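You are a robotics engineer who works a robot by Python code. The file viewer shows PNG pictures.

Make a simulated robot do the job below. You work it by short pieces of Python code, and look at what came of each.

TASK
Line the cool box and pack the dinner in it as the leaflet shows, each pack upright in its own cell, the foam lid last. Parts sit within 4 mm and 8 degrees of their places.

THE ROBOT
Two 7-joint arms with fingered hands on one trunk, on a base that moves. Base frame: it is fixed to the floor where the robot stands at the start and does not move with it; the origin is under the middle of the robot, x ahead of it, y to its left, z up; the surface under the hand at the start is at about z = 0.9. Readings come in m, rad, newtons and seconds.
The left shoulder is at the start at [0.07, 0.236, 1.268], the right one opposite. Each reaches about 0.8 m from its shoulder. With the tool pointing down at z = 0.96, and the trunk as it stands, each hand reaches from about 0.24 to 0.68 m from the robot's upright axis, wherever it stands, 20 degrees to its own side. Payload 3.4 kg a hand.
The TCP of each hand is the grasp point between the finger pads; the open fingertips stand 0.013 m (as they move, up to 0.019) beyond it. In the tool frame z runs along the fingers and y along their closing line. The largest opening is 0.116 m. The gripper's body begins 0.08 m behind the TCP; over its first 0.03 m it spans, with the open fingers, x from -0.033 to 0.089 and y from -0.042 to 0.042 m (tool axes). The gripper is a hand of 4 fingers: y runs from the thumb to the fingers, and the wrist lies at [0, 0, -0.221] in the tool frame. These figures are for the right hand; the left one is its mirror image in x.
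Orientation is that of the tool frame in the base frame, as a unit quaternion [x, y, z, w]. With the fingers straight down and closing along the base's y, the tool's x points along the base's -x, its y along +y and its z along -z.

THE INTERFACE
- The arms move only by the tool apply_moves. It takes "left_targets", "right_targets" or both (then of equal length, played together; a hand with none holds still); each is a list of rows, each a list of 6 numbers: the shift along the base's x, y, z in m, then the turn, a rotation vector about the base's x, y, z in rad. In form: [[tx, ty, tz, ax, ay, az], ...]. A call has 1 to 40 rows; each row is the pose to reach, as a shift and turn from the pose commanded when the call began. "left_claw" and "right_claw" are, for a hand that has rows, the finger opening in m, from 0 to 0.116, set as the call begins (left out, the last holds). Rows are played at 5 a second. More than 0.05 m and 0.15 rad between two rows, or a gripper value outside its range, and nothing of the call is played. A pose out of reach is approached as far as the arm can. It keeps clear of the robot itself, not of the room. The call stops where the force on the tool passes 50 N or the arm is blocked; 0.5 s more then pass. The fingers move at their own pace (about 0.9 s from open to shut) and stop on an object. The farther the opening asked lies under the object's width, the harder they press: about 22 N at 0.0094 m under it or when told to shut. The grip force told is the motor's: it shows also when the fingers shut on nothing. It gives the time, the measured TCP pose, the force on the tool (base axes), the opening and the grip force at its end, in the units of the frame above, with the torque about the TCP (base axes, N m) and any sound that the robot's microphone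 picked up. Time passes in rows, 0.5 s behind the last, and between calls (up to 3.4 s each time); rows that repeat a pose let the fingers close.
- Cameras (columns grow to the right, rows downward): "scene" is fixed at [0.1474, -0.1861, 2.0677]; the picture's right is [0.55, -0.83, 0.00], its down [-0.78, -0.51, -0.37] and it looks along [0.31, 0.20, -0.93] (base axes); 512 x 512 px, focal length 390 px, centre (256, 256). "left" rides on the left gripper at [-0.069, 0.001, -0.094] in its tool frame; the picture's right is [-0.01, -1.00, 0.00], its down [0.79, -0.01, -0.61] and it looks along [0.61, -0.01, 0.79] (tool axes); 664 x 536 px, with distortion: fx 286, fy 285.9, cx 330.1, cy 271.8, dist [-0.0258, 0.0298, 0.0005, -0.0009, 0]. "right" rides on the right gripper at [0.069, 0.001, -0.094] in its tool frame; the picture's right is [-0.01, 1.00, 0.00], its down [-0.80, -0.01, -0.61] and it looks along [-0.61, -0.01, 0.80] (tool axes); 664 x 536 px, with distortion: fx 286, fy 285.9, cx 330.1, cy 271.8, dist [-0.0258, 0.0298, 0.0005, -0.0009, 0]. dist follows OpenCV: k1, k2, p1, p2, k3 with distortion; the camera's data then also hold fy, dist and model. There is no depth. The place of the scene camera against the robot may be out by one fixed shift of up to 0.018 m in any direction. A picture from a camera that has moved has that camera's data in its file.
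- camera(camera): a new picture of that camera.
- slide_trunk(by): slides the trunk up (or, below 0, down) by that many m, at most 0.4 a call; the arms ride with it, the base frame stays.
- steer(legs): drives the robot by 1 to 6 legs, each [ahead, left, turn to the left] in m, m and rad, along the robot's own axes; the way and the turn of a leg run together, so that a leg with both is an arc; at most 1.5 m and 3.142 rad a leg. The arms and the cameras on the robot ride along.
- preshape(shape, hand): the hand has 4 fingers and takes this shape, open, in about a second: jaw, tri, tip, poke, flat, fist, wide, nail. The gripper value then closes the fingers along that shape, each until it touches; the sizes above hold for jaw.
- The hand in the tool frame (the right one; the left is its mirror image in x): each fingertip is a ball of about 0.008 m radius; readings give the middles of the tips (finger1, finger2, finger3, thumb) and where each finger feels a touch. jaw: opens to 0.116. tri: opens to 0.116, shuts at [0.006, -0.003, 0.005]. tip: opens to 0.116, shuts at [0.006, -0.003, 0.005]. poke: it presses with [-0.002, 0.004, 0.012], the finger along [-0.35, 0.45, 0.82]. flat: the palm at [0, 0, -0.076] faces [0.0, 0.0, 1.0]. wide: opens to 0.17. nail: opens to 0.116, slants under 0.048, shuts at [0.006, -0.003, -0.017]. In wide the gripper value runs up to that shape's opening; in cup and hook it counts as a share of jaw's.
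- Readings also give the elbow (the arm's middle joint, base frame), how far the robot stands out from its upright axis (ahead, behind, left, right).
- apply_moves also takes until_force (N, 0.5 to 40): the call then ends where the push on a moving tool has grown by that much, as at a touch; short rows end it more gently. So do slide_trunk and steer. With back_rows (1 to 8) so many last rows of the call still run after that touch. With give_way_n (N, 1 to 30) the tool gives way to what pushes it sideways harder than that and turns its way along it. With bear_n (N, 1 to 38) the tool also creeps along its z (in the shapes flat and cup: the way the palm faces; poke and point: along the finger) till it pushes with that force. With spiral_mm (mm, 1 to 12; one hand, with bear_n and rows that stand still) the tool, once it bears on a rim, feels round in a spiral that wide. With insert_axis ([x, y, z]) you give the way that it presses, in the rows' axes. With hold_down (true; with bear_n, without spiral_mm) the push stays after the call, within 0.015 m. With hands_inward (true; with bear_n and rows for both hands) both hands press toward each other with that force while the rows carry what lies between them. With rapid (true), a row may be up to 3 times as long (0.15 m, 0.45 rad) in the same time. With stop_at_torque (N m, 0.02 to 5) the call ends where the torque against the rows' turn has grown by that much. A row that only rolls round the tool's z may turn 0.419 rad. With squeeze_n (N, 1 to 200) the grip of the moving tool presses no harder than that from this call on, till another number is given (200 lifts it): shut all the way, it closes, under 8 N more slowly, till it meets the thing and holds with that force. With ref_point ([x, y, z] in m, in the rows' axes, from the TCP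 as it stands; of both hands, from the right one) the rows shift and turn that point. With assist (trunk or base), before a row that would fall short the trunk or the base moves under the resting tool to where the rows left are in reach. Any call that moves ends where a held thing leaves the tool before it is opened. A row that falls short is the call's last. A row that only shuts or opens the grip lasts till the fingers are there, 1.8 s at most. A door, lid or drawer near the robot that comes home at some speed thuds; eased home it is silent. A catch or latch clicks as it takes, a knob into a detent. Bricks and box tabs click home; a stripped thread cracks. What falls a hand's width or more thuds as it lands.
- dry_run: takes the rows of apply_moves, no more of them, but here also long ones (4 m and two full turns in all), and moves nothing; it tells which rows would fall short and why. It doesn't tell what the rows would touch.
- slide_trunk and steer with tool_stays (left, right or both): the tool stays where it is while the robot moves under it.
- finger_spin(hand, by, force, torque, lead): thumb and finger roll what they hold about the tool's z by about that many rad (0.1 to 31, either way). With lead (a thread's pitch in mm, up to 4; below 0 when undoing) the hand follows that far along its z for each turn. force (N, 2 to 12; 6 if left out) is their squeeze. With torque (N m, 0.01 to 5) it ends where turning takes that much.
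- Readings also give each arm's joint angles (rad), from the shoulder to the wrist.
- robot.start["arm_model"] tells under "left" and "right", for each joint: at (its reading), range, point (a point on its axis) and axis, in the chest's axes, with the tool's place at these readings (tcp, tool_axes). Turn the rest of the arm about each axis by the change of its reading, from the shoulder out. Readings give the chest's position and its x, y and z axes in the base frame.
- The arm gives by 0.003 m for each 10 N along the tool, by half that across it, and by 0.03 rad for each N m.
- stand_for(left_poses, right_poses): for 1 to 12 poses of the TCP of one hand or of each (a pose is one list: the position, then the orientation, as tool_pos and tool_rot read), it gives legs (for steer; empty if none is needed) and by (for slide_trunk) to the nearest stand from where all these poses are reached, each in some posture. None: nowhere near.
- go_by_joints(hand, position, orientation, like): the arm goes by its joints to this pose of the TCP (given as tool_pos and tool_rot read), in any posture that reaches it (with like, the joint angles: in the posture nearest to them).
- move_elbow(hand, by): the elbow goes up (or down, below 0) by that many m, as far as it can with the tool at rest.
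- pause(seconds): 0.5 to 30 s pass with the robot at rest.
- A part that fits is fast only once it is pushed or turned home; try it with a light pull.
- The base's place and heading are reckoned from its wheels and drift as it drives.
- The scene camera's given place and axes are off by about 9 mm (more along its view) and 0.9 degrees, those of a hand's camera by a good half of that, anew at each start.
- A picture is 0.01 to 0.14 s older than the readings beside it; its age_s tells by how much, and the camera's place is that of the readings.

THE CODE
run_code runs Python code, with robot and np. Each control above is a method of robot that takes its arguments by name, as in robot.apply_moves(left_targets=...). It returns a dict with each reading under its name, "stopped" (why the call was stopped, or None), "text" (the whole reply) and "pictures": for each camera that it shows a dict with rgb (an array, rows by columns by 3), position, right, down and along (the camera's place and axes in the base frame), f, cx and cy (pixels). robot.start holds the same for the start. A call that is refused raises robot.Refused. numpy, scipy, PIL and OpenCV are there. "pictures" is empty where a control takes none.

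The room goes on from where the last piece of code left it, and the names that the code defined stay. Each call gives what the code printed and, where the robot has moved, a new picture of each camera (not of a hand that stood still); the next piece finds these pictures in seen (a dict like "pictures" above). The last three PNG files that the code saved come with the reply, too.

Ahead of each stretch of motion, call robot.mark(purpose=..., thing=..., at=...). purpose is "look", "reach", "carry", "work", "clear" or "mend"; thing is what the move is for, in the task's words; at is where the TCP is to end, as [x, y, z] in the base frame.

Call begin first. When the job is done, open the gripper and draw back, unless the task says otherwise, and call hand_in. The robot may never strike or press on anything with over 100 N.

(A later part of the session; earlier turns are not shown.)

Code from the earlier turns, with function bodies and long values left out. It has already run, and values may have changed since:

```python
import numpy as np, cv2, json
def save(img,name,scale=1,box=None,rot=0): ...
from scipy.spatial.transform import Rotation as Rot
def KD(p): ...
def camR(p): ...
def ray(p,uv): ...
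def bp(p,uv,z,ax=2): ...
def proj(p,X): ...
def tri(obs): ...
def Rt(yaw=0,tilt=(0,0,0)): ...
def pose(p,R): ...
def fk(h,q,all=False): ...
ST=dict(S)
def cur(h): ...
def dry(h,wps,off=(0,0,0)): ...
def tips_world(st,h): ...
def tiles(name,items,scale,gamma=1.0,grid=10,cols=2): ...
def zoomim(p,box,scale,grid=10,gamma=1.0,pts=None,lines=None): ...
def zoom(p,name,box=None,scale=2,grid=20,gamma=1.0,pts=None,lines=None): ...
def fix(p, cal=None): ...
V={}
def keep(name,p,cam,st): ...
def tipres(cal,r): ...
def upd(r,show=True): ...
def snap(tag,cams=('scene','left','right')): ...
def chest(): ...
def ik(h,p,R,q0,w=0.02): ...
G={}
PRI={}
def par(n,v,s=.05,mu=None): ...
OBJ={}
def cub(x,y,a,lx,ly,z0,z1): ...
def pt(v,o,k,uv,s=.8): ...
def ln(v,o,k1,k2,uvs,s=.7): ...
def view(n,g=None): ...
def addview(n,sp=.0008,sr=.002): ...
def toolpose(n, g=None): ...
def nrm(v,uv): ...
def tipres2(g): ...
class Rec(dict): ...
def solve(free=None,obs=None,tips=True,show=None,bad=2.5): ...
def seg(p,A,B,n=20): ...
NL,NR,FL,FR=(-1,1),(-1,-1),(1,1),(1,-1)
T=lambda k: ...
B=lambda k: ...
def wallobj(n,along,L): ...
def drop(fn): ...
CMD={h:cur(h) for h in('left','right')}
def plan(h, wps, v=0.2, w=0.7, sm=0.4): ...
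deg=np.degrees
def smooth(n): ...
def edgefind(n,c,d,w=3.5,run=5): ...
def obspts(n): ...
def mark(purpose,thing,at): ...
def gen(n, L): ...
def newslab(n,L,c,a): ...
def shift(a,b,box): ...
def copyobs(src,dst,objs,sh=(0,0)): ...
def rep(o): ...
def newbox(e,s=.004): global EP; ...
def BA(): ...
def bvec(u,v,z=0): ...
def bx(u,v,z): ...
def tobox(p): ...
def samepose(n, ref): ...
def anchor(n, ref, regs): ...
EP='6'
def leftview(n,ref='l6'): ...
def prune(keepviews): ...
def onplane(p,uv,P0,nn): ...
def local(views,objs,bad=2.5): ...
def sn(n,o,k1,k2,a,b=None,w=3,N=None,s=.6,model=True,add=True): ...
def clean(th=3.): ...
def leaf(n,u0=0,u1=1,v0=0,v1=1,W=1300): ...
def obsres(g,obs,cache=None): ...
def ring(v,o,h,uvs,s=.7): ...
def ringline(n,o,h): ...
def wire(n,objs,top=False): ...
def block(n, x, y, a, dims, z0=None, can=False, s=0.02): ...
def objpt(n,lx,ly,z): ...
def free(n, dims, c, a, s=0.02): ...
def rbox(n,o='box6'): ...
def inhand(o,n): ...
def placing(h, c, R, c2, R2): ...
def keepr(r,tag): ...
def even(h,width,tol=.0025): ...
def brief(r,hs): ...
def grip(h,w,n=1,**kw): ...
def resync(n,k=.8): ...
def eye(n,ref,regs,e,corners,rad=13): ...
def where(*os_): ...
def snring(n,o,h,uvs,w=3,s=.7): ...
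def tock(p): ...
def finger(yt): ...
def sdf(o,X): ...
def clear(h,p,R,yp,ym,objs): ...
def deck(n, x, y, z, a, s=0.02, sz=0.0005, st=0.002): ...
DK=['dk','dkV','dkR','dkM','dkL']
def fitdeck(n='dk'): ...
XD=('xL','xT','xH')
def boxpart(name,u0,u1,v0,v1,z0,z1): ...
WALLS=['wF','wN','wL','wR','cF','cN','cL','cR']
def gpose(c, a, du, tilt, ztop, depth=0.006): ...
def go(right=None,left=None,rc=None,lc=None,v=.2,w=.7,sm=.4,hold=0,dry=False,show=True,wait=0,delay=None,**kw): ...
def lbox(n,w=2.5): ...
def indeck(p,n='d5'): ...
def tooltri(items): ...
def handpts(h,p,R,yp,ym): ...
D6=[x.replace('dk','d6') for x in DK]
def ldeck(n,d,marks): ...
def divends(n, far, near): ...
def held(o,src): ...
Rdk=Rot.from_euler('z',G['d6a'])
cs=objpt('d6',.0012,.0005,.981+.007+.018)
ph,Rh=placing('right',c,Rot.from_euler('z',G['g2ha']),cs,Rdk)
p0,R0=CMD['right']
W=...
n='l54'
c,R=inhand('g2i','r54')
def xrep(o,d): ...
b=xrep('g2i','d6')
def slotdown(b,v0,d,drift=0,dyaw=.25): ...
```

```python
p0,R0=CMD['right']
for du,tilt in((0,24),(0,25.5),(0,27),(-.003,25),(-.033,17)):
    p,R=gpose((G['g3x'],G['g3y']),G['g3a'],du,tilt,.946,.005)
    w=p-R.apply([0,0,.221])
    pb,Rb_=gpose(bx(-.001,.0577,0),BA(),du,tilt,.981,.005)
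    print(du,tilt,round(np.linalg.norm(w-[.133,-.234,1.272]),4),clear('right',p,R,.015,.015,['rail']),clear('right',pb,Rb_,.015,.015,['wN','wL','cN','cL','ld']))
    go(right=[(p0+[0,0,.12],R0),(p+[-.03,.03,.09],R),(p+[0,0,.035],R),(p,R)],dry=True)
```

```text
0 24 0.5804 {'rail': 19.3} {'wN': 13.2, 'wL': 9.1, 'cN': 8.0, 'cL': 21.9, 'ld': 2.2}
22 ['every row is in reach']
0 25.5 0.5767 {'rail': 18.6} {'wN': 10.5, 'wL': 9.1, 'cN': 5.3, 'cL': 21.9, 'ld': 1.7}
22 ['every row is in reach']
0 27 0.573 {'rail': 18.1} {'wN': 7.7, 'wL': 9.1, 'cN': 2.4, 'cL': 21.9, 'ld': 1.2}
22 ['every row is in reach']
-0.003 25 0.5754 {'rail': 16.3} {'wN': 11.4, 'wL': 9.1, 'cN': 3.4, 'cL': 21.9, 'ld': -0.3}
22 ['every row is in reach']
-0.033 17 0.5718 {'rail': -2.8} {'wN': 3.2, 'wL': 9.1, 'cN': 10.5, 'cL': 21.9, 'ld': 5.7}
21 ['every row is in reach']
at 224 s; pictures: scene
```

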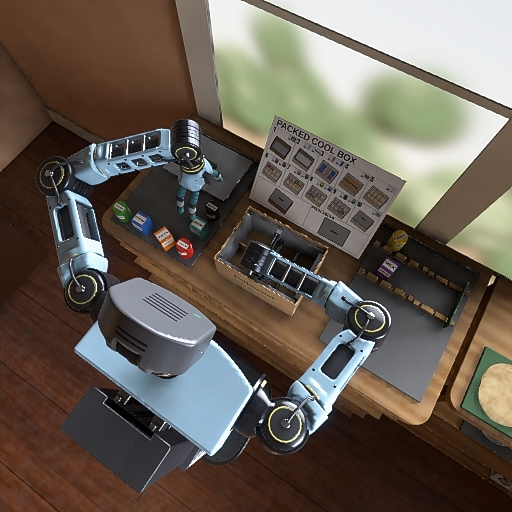

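```python
pg,Rg=gpose((G['g3x'],G['g3y']),G['g3a']+.004,0.0005,26,.946,.005)
W=[(p0+[0,0,.03],R0,.1),(p0+[0,-.01,.115],R0),(np.array([.55,-.18,1.09]),R0),(pg+[-.035,.03,.085],Rg),(pg+[0,0,.033],Rg,.12)]
mark('clear','second cross divider',p0+[0,0,.1])
grip('right',.014,squeeze_n=200)
if ST['right_opening']>.011:
    mark('reach','third cross divider',pg)
    go(right=W)
snap('56')
addview('r56')
zoom(V['r56'],'a.png',(200,30,460,410),scale=2.8,grid=10,gamma=.6,lines=wire('r56',['g3'],top=True))
zoom(V['l56'],'b.png',(250,250,420,400),scale=6,grid=10,gamma=.7)
```

```text
t=224.8 stopped=None
 r pos [0.5042 0.0175 0.9732] ypr [-176.8   21.2    0.4] F [0.24, 0.02, -0.02] open 0.0140 grip 0.1 touch None
t=230.5 stopped=None
 r pos [ 0.7092 -0.5174  0.9672] ypr [-178.7   26.2    0.2] F [0.2, 0.0, -0.4] open 0.0138 grip 0.1 touch None
  r meas-cmd mm [-2.7 -1.1 -2.1] deg [-0.17 -0.24  0.26]
at 231 s; pictures: scene, right, a.png, b.png
```

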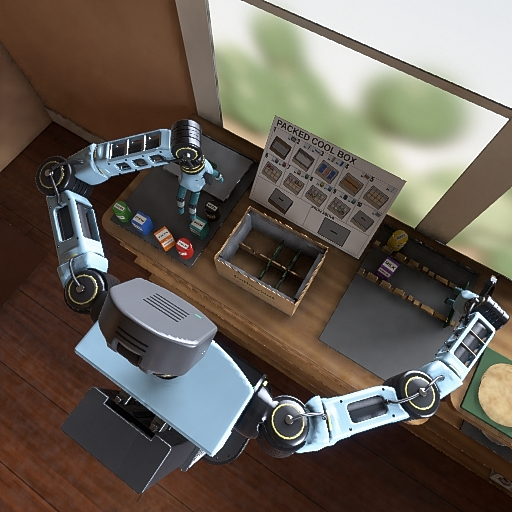

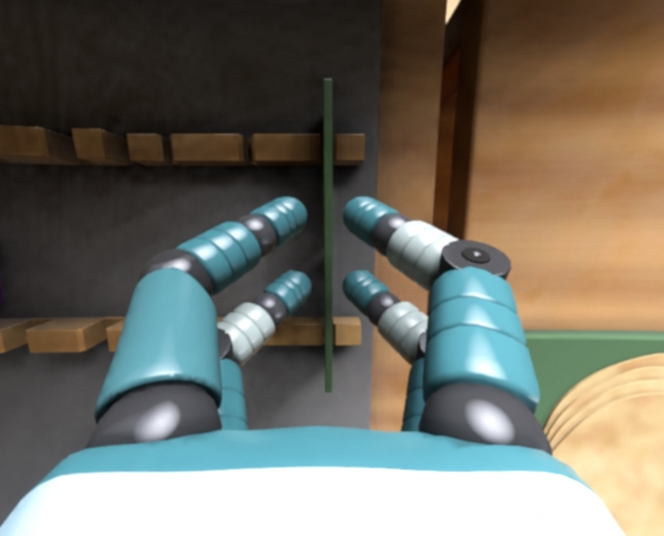

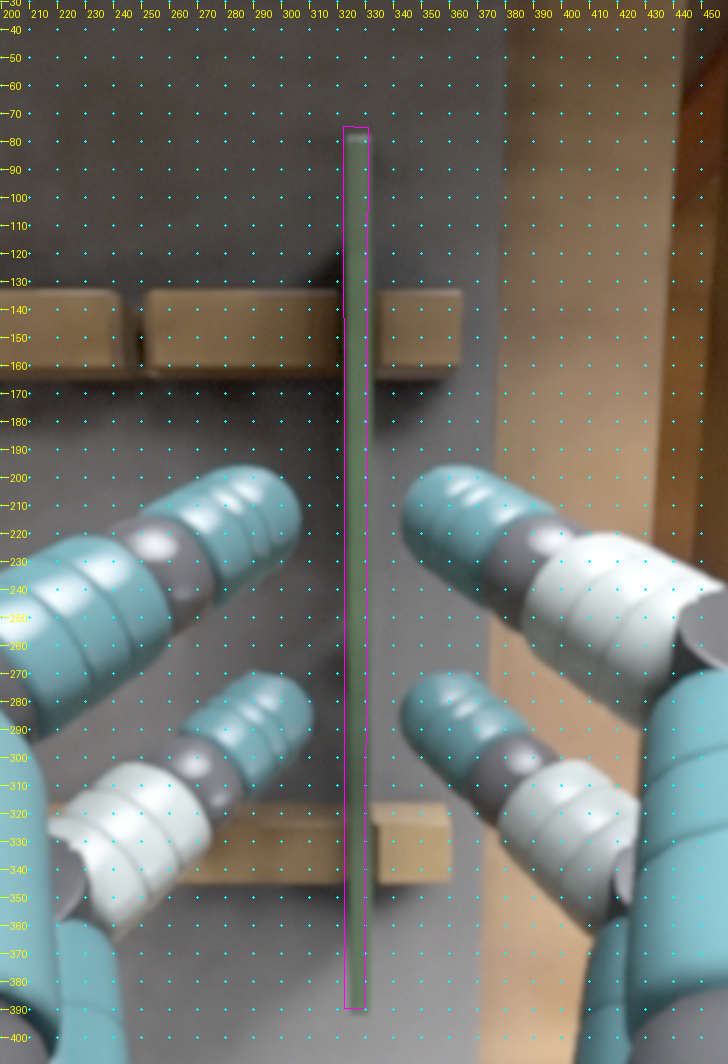

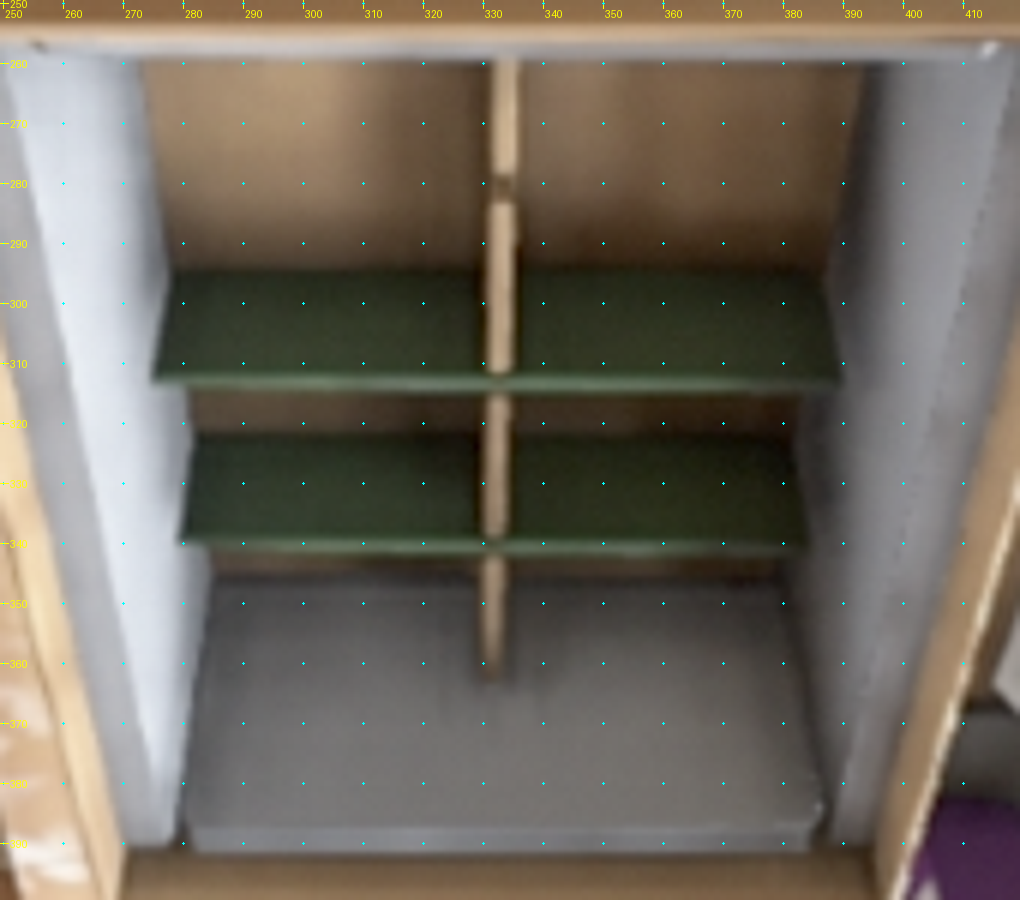

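```python
n='r56'
G['g3z']=.9289
for i in range(3): PRI[f'{n}_{i}']=(0,.0013)
for i,k,u,v in((3,T(FL),323,79),(3,T(FR),331.7,79),(3,T(NL),324.7,391.5),(3,T(NR),331.5,391.5)): pt(n,f'g{i}',k,(u,v),.6)
local([n],[]);resync(n,.8)
lbox('l56');n='l56'
deck('d7',G['d6x'],G['d6y'],G['d6z'],G['d6a'],s=.002,sz=.0002,st=.001);D7=[x.replace('dk','d7') for x in DK]
sn(n,'d7V',T(NL),T(NR),(331.7,265),(329.7,355),w=1.5,model=False,N=5);sn(n,'d7V',T(FL),T(FR),(335.8,265),(333.3,355),w=1.5,model=False,N=5)
for o,k,uv in [('V',(0,-1,1),(331.3,362.3)),('L',(0,1,1),(333.3,278.5)),('L',(0,-1,1),(333.2,283.2))]: pt(n,'d7'+o,k,uv)
local([n],['d7']);where('d7')
pg2=pg+[0,-.0005,0]
r=go(right=[(pg2+[0,0,.017],Rg,.05),(pg2,Rg,.05)],sm=.2)
snap('57',('right',))
zoom(V['r57'],'a.png',(150,0,550,450),scale=2.4,grid=0,gamma=.7)
```

```text
rms 0.46 n 6

resync right [-0.4  1.1 -1.9] [-0.   -0.19  0.03]
rms 0.7 n 12
d7x=0.5054(0.4) d7y=0.0165(0.9) d7z=0.9427(0.2) d7a=0.0407(4.2) d7p=-0.0000(1.0) d7r=0.0001(1.0)
d7 [-1.8 -1.5] yaw -0.45
t=232.0 stopped=None
 r pos [ 0.7099 -0.5185  0.9372] ypr [-178.9   26.1    0. ] F [0.5, 0.4, -0.2] open 0.0138 grip 0.1 touch None
  r meas-cmd mm [-2.  -1.7  0.9] deg [-0.01 -0.13  0.07]
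at 232 s; pictures: scene, right, a.png
```

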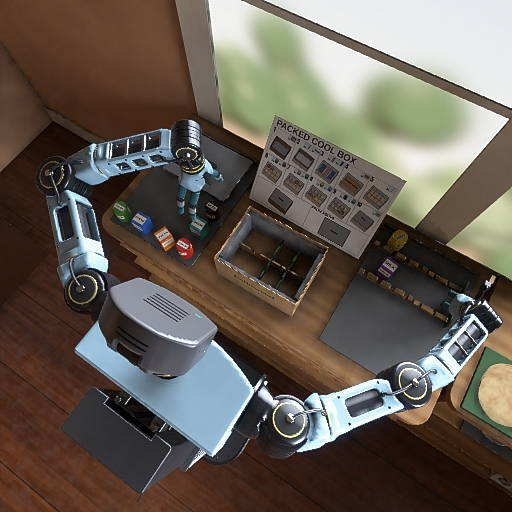

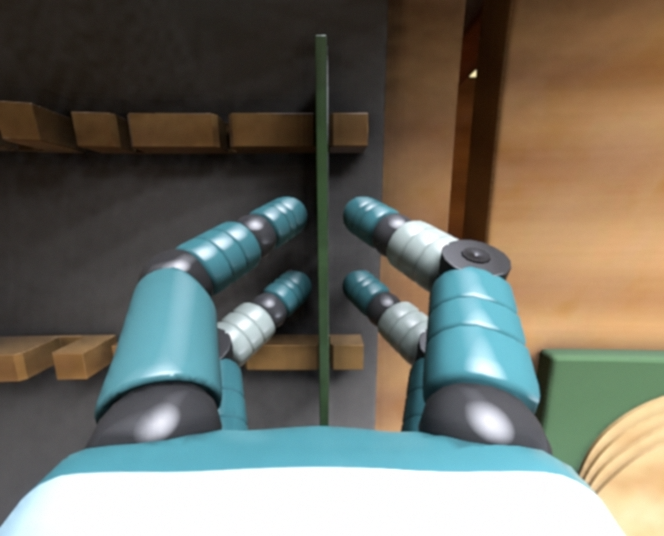

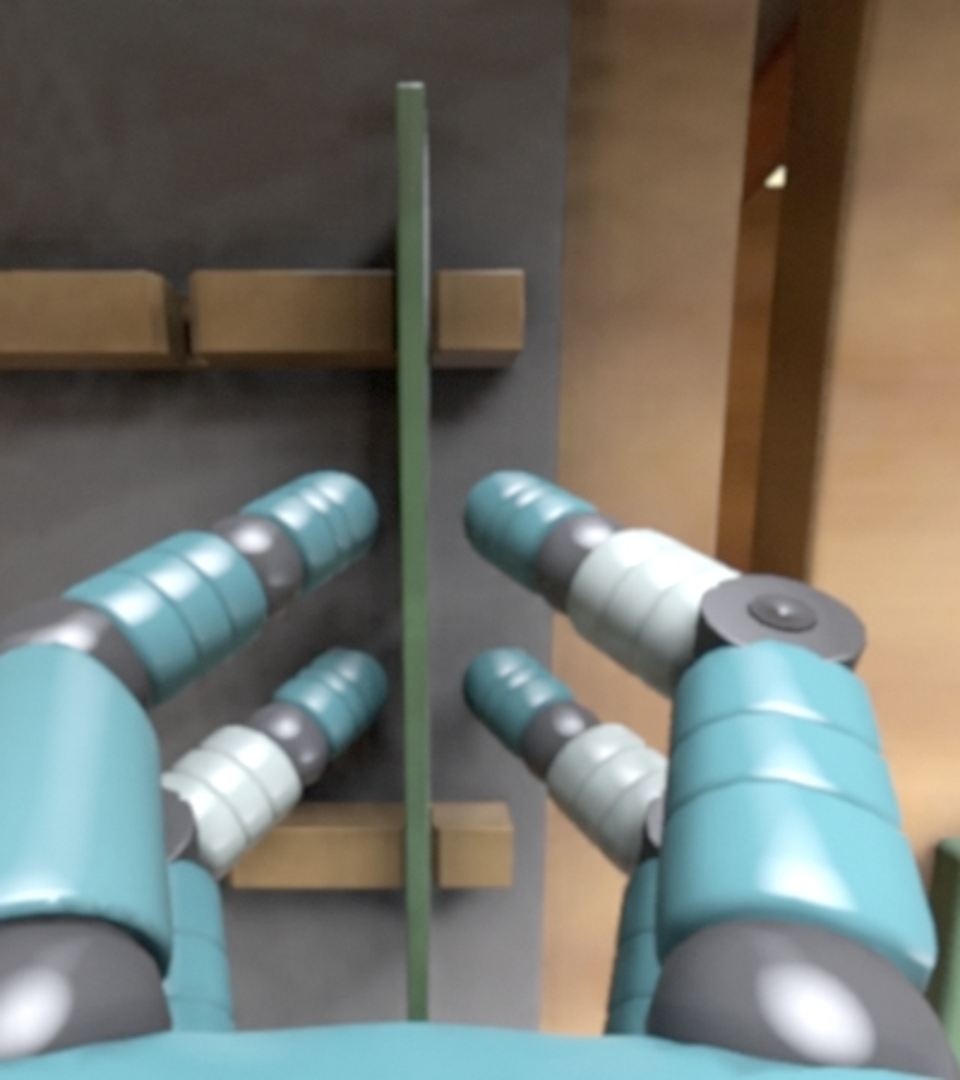

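```python
go(right=[(CMD['right'][0]+[.0005,.0013,0],Rg,.02)],sm=0,rc=0.0,squeeze_n=15,hold=2)
ok=even('right',.004)
snap('58',('right',));addview('r58')
tiles('a.png',[(V['r58'],(290,5,370,125)),(V['r58'],(290,320,370,440)),(V['r58'],(290,185,370,305))],6,grid=10,gamma=.6,cols=3)
```

```text
t=233.2 stopped=None
 r pos [ 0.7098 -0.5177  0.9362] ypr [-178.9   26.     0.1] F [0.27, -0.13, 0.25] open 0.0002 grip 15.4 touch [[0.0191, 0.0028, 0.0047], [-0.0196, 0.0021, 0.0044], [-0.0191, -0.0018, 0.0037], [0.0186, -0.0025, 0.0044]]
  r meas-cmd mm [-2.6 -2.2 -0.1] deg [-0.12 -0.02  0.04]
even grip: True
at 233 s; pictures: scene, right, a.png
```

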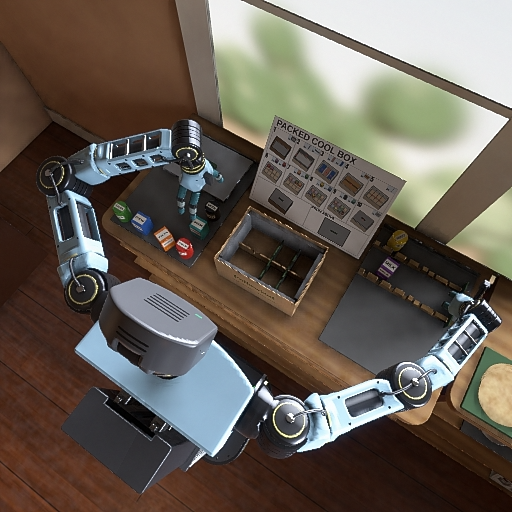

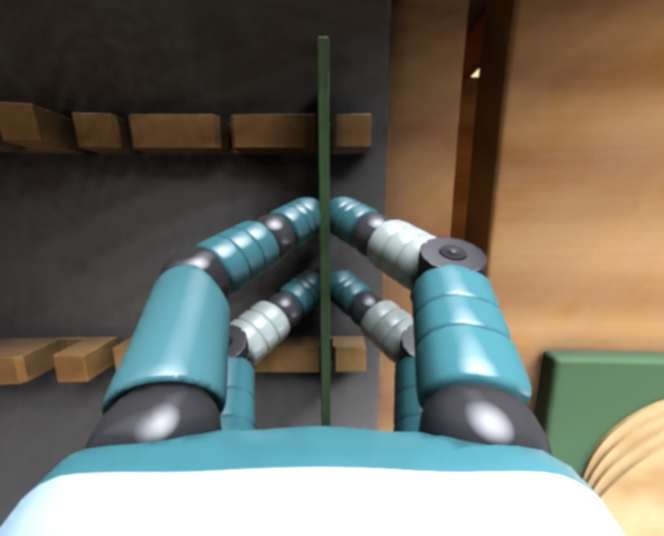

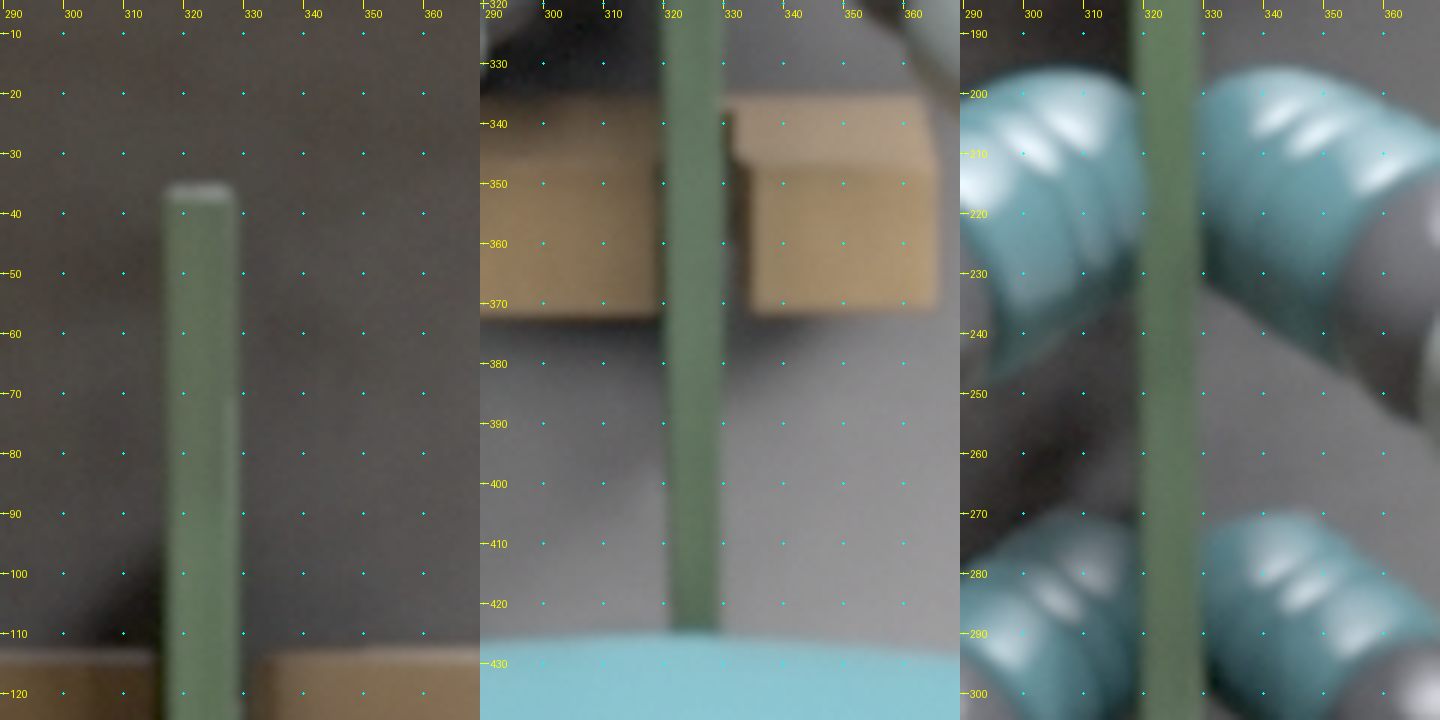

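```python
n='r58'
held('g3h','g3')
for i in range(3): PRI[f'{n}_{i}']=(0,.0013)
for k,u,v in((T(FL),317,36.5),(T(FR),329,36.5)): pt(n,'g3h',k,(u,v),.6)
ln(n,'g3h',T(NL),T(FL),[(321.2,420)]);ln(n,'g3h',T(NR),T(FR),[(329.3,420)])
local([n],['g3h']);c,R=inhand('g3h',n);resync(n,.8)
Rdk=Rot.from_euler('z',G['d7a'])
cs=objpt('d7',.002,G['gP'],.981+.007+.018)
ph,Rh=placing('right',c,Rot.from_euler('z',G['g3ha']),cs,Rdk);print(ph)
p0,R0=CMD['right']
W=[(p0+[-.001,0,.03],R0,.08),(p0+[-.05,.07,.12],R0),(np.array([.53,-.11,1.10]),Rh),(ph+[0,-.005,.075],Rh),(ph+[0,0,.04],Rh,.12),(ph,Rh,.06)]
go(right=W,dry=True)
mark('carry','third cross divider',ph-[0,0,.043])
go(right=W)
even('right',.004)
snap('59');addview('r59')
zoom(V['r59'],'a.png',scale=1.8,grid=20,gamma=.6,lines=wire('r59',D7[1:])+wire('r59',['box30'],top=True))
zoom(V['l59'],'b.png',(250,250,420,390),scale=6.5,grid=10,gamma=.7)
tiles('c.png',[(V['r59'],(130,215,390,265)),(V['r59'],(404,215,664,265)),(V['r59'],(290,15,370,55)),(V['r59'],(290,395,370,435))],6,grid=10,gamma=.7,cols=1)
```

```text
rms 0.4 n 12
g3hx=0.7129(0.6) g3hy=-0.5165(1.1) g3hz=0.9288(0.7) g3ha=0.0178(2.7) g3hp=0.0000(3.0) g3hr=0.0002(19.5)
tool [ 0.7117 -0.5166  0.9359] cmd [ 0.7124 -0.5155  0.9363] in hand [-2.1 -0.1  7. ] obj in box [ 179.6 -543.9  928.8] ypr [-1.76  0.    0.01]
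resync right [-0.7 -1.  -0.4] [0.03 0.11 0.09]
[0.504  0.0744 1.0132]
26 ['every row is in reach']
t=239.6 stopped=None
 r pos [0.5015 0.0749 1.015 ] ypr [-177.7   26.1   -0.2] F [0.9, 0.3, 0.8] open 0.0002 grip 15.0 touch [[0.0181, 0.0013, 0.0046], [-0.0192, 0.0011, 0.003], [-0.0186, -0.0015, 0.0035], [0.0187, -0.0036, 0.0037]]
  r meas-cmd mm [-2.5  0.5  1.8] deg [ 0.14 -0.19  0.03]
even grip: True
at 240 s; pictures: scene, right, a.png, b.png, c.png
```

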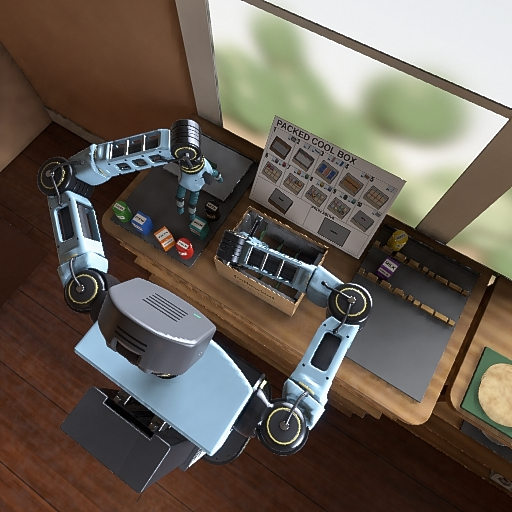

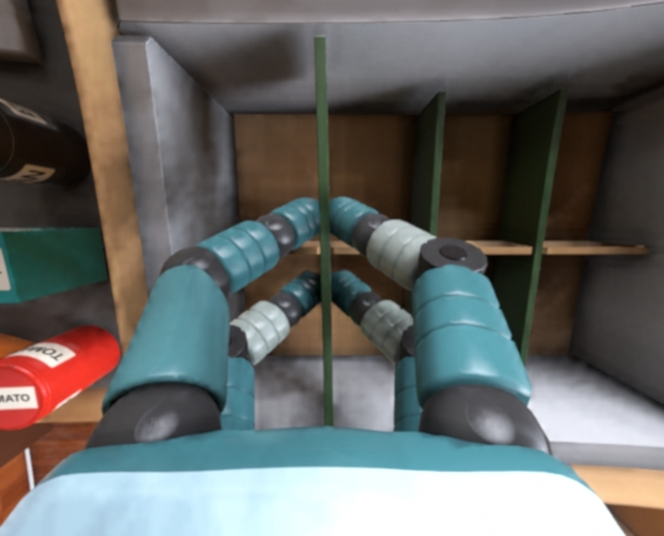

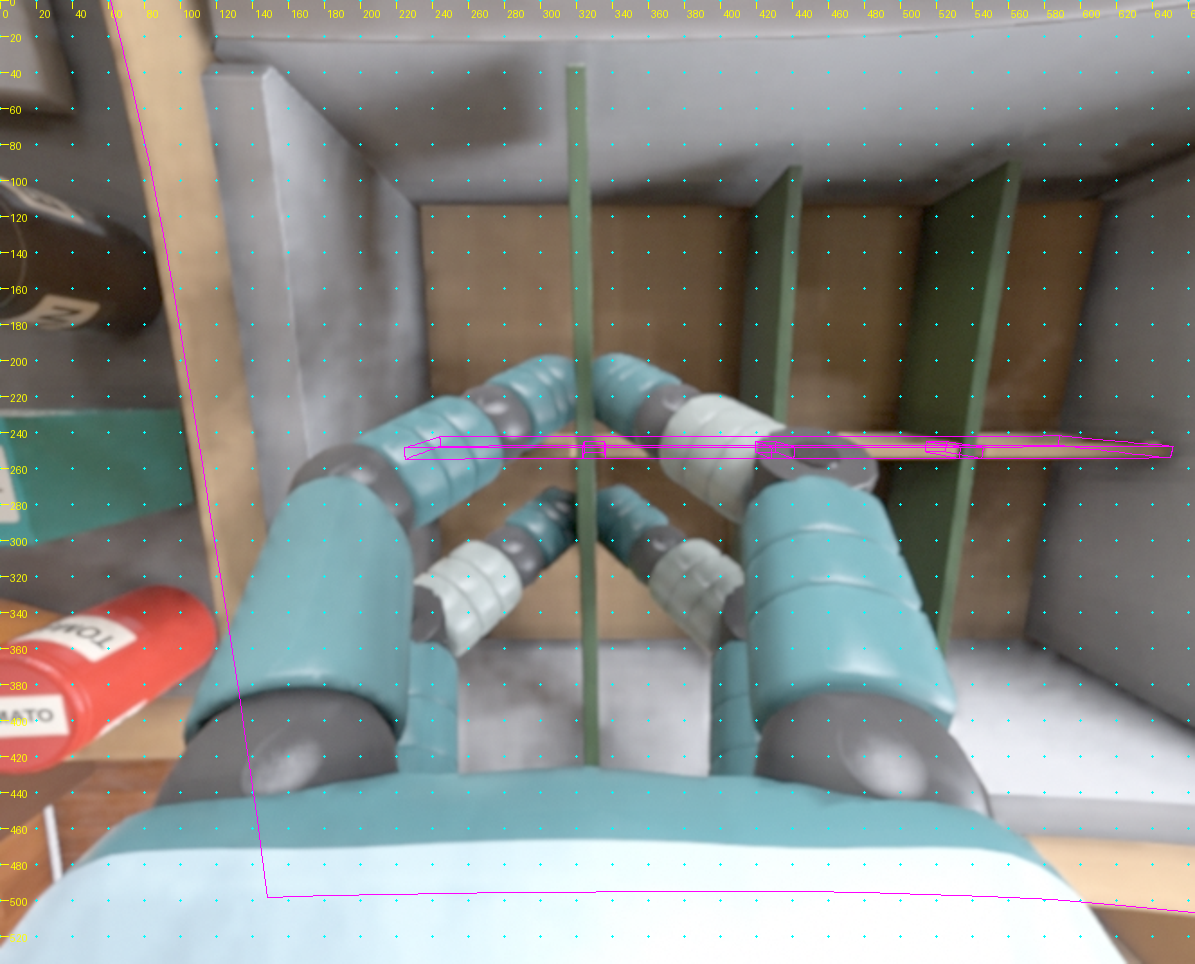

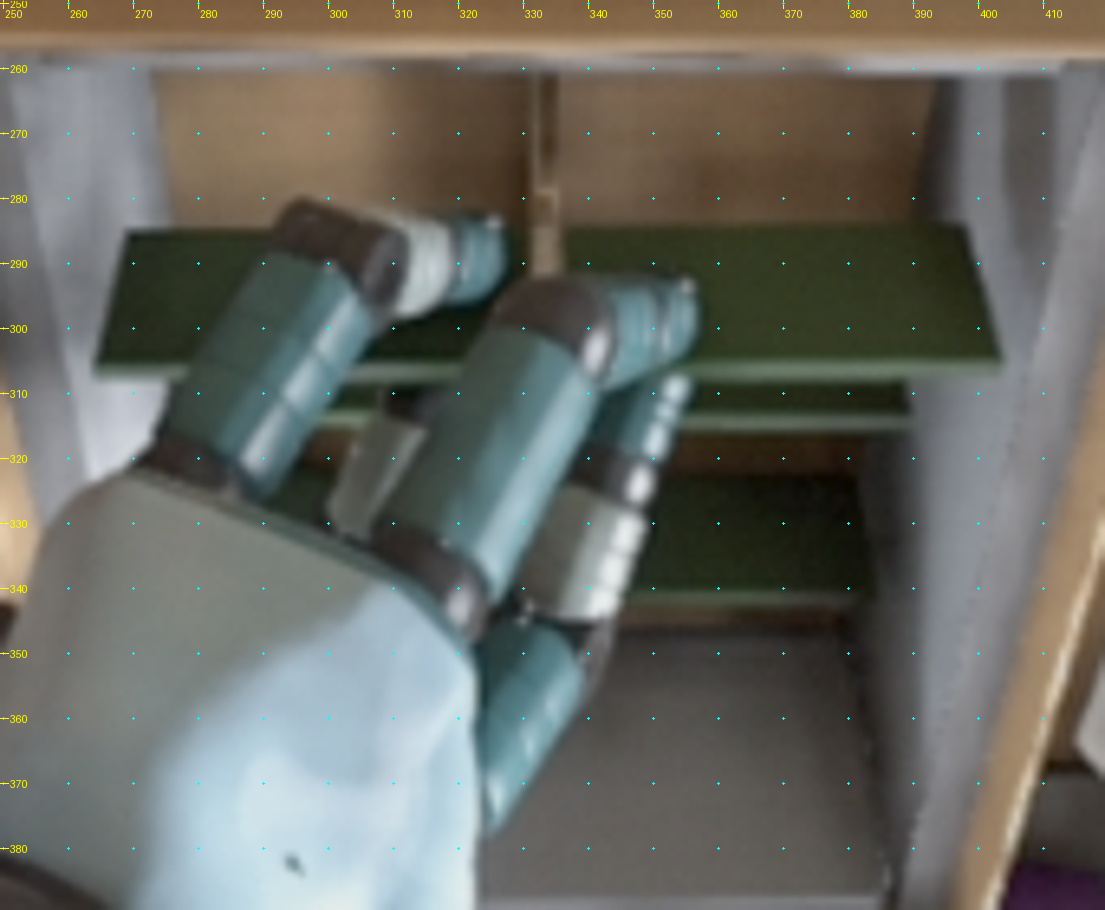

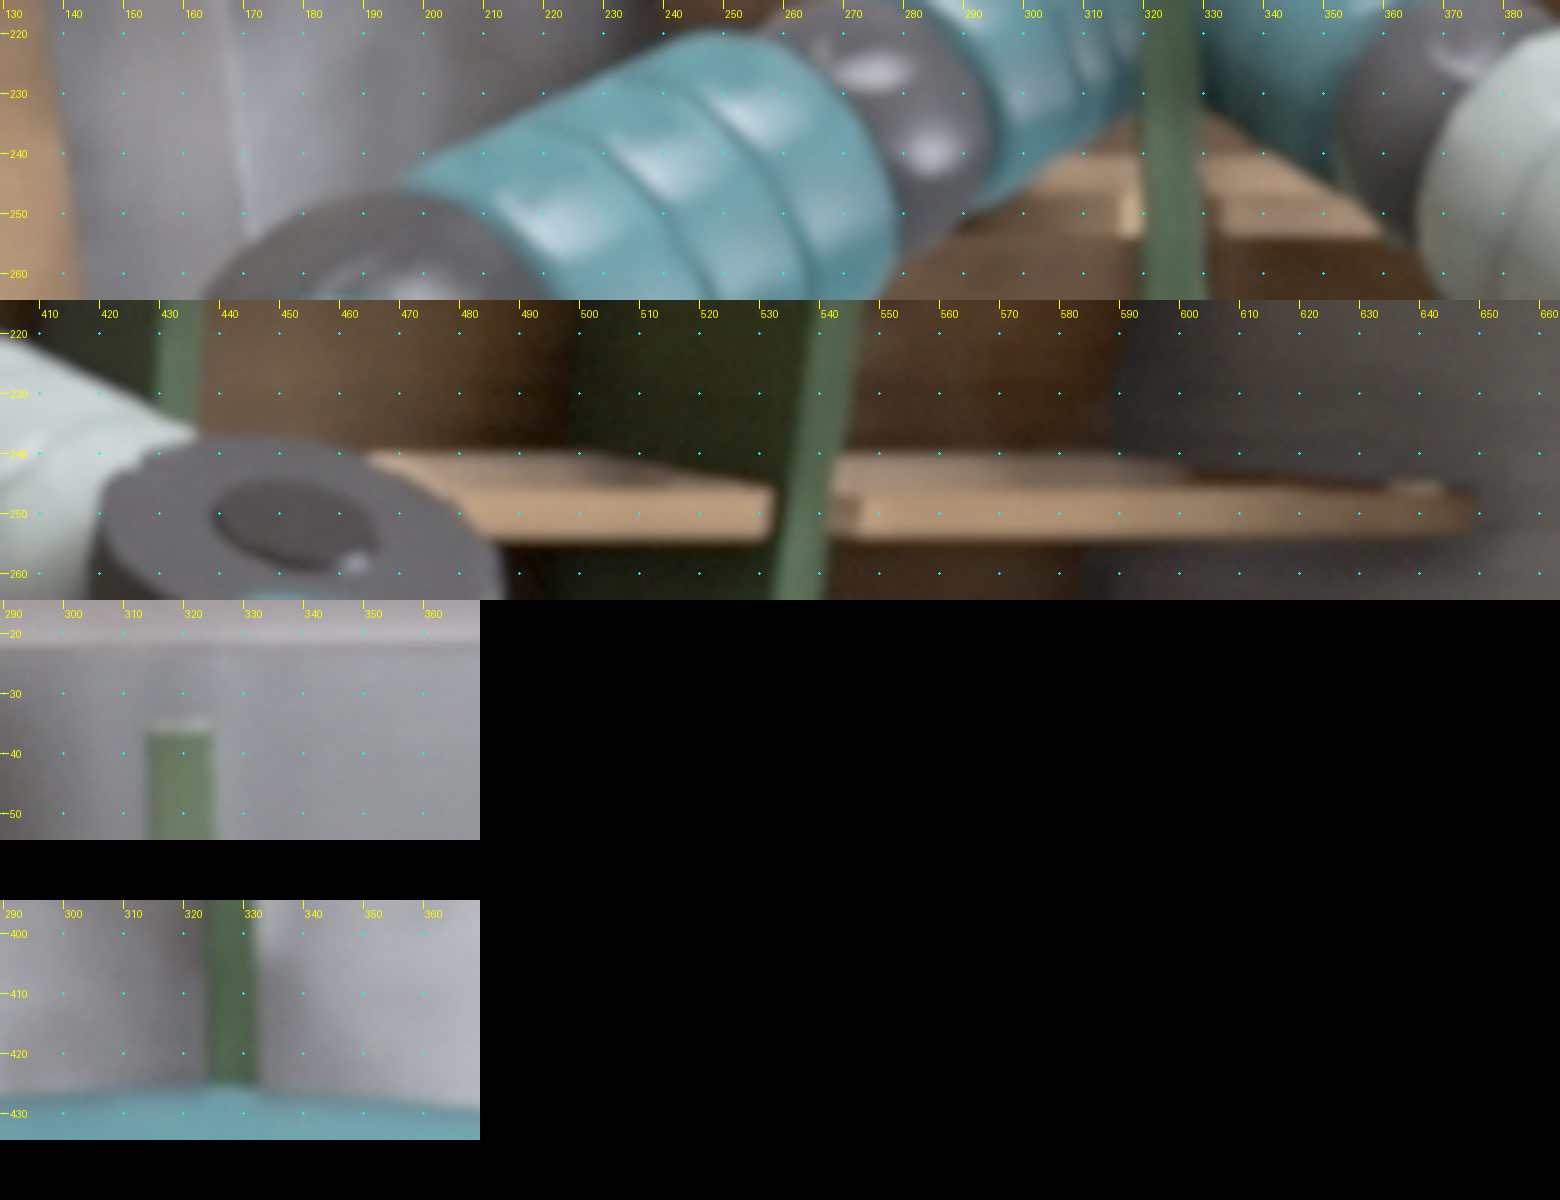

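```python
lbox('l59')
free('g3i',XD,cs,G['d7a']);PRI['g3ip']=(0,.03);PRI['g3ir']=(0,.05)
n='r59'
for i in range(3): PRI[f'{n}_{i}']=(0,.0013)
pt(n,'d7V',T(FR),(650,247),1);pt(n,'d7V',T(NR),(648,253.3),1);pt(n,'d7L',(-1,0,1),(324.7,253.7),.4);pt(n,'d7R',(-1,0,1),(539,254.3),.6)
sn(n,'d7V',T(NL),T(NR),(490,254.5),(525,254.5),w=2,model=False);sn(n,'d7V',T(NL),T(NR),(552,254.3),(630,253.7),w=2,model=False)
sn(n,'d7',T(FL),T(FR),(240,113.5),(310,113.5),w=3,model=False);sn(n,'d7',T(FL),T(FR),(335,114),(410,114.5),w=3,model=False)
sn(n,'d7',T(NL),T(NR),(275,355),(318,355),w=3,model=False);sn(n,'d7',T(NL),T(NR),(338,355),(378,355),w=3,model=False)
sn(n,'d7',T(FL),T(NL),(234,120),(240,212),w=3,model=False);sn(n,'d7',T(FR),T(NR),(612,120),(590,232),w=3,model=False)
sn(n,'box'+EP,T(FL),T(NL),(61,10),(119,335),w=4,model=False);sn(n,'box'+EP,T(NL),T(NR),(610,503),(660,507),w=4,model=False)
for k,u,v in((T(FL),313.7,36),(T(FR),325,36)): pt(n,'g3i',k,(u,v),.6)
ln(n,'g3i',T(NL),T(FL),[(324.2,420),(320.2,255)]);ln(n,'g3i',T(NR),T(FR),[(332.5,420),(330.3,255)])
n='l59'
pt(n,'g3i',B(NL),(269,285),.5);pt(n,'g3i',B(FL),(397.8,284),.6);pt(n,'g3i',T(NL),(264,305.3),.5);pt(n,'g3i',T(FL),(403.3,304.7),.5);pt(n,'g3i',T(FR),(403,307.7),.6)
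sn(n,'d7V',T(NL),T(NR),(331.3,263),(331.1,276),w=1.5,model=False,N=2);sn(n,'d7V',T(FL),T(FR),(335.5,263),(335.3,276),w=1.5,model=False,N=2)
local(['l56','l59','r59'],['d7','g3i']);c,R=inhand('g3i','r59');where('d7')
b=xrep('g3i','d7')
tp,TR=toolpose('r59');print(clear('right',tp-[0,0,b[2]+.0345],Rot.from_matrix(TR),.015,.015,WALLS+['ld']))
```

```text
rms 0.86 n 30
  bad ('r59', 'd7R', (-1, 0, 1), None) [-2.4 -0.4]
d7x=0.5052(0.2) d7y=0.0173(0.3) d7z=0.9428(0.2) d7a=0.0406(1.8) d7p=0.0001(1.0) d7r=0.0003(0.9) g3ix=0.5035(0.3) g3iy=0.0749(0.4) g3iz=1.0071(0.5) g3ia=0.0607(2.2) g3ip=-0.0010(5.7) g3ir=0.0127(19.8)
tool [0.5024 0.0748 1.0138] cmd [0.504  0.0744 1.0132] in hand [-1.9  0.   6.5] obj in box [  -0.8   56.9 1007.1] ypr [ 0.69 -0.06  0.73]
d7 [-1.9 -0.7] yaw -0.46
bottom middle in deck [ 0.6 57.8  8.9] top middle [ 0.6 57.4 43.3] yaw 1.16
{'wF': 57.3, 'wN': 8.6, 'wL': 9.9, 'wR': 123.4, 'cF': 71.6, 'cN': 4.5, 'cL': 22.7, 'cR': 136.2, 'ld': 1.4}
at 240 s; pictures: none, as the robot has not moved
```

```python
slotdown(b-[.0004,.0002,0],G['gP'],'d7',0,dyaw=-1.0)
snap('60');addview('r60')
zoom(V['l60'],'b.png',(250,250,420,390),scale=6.5,grid=10,gamma=.7)
```

```text
t=241.9 stopped=stopped in row 9 (right hand): the force on the tool changed by as much as was asked; the commanded pose now lies on the row's line, as far along as the tool got
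 r pos [0.5017 0.073  0.9881] ypr [-178.5   25.9   -0. ] F [-0.6, 0.5, -0.4] open 0.0002 grip 15.1 touch [[0.0194, 0.0006, 0.0043], [-0.0195, 0.0015, 0.0039], [-0.0186, -0.003, 0.0034], [0.0193, -0.0033, 0.0032]]
  r meas-cmd mm [-2.  -1.5 -0. ] deg [-0.02  0.03  0.17]
went down 26.899999999999924 expected 43.39670284946898
at 242 s; pictures: scene, right, b.png
```

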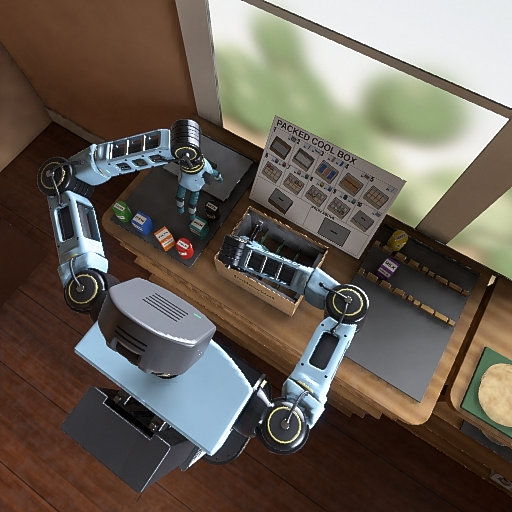

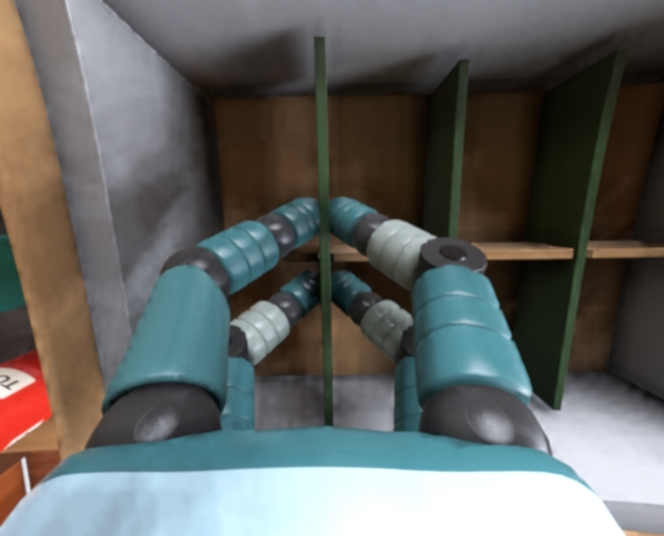

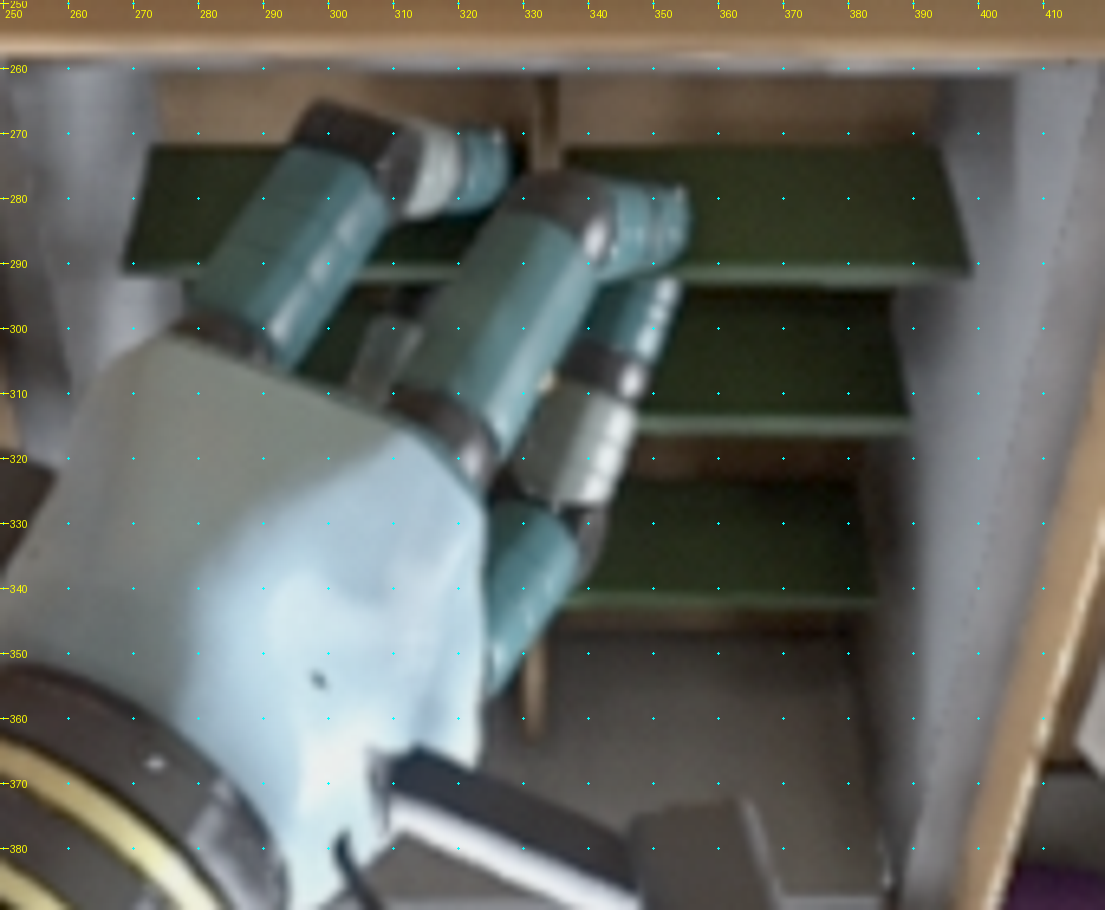

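```python
tiles('c.png',[(V['r60'],(295,230,365,275)),(V['r59'],(295,230,365,275)),(V['r55'],(295,230,365,275)),(V['r50'],(295,230,365,275))],12,grid=5,gamma=.5,cols=2)
zoom(V['r60'],'a.png',(150,20,664,440),scale=2.4,grid=20,gamma=.6,lines=wire('r60',D7[1:]))
```

```text
at 242 s; pictures: c.png, a.png
```

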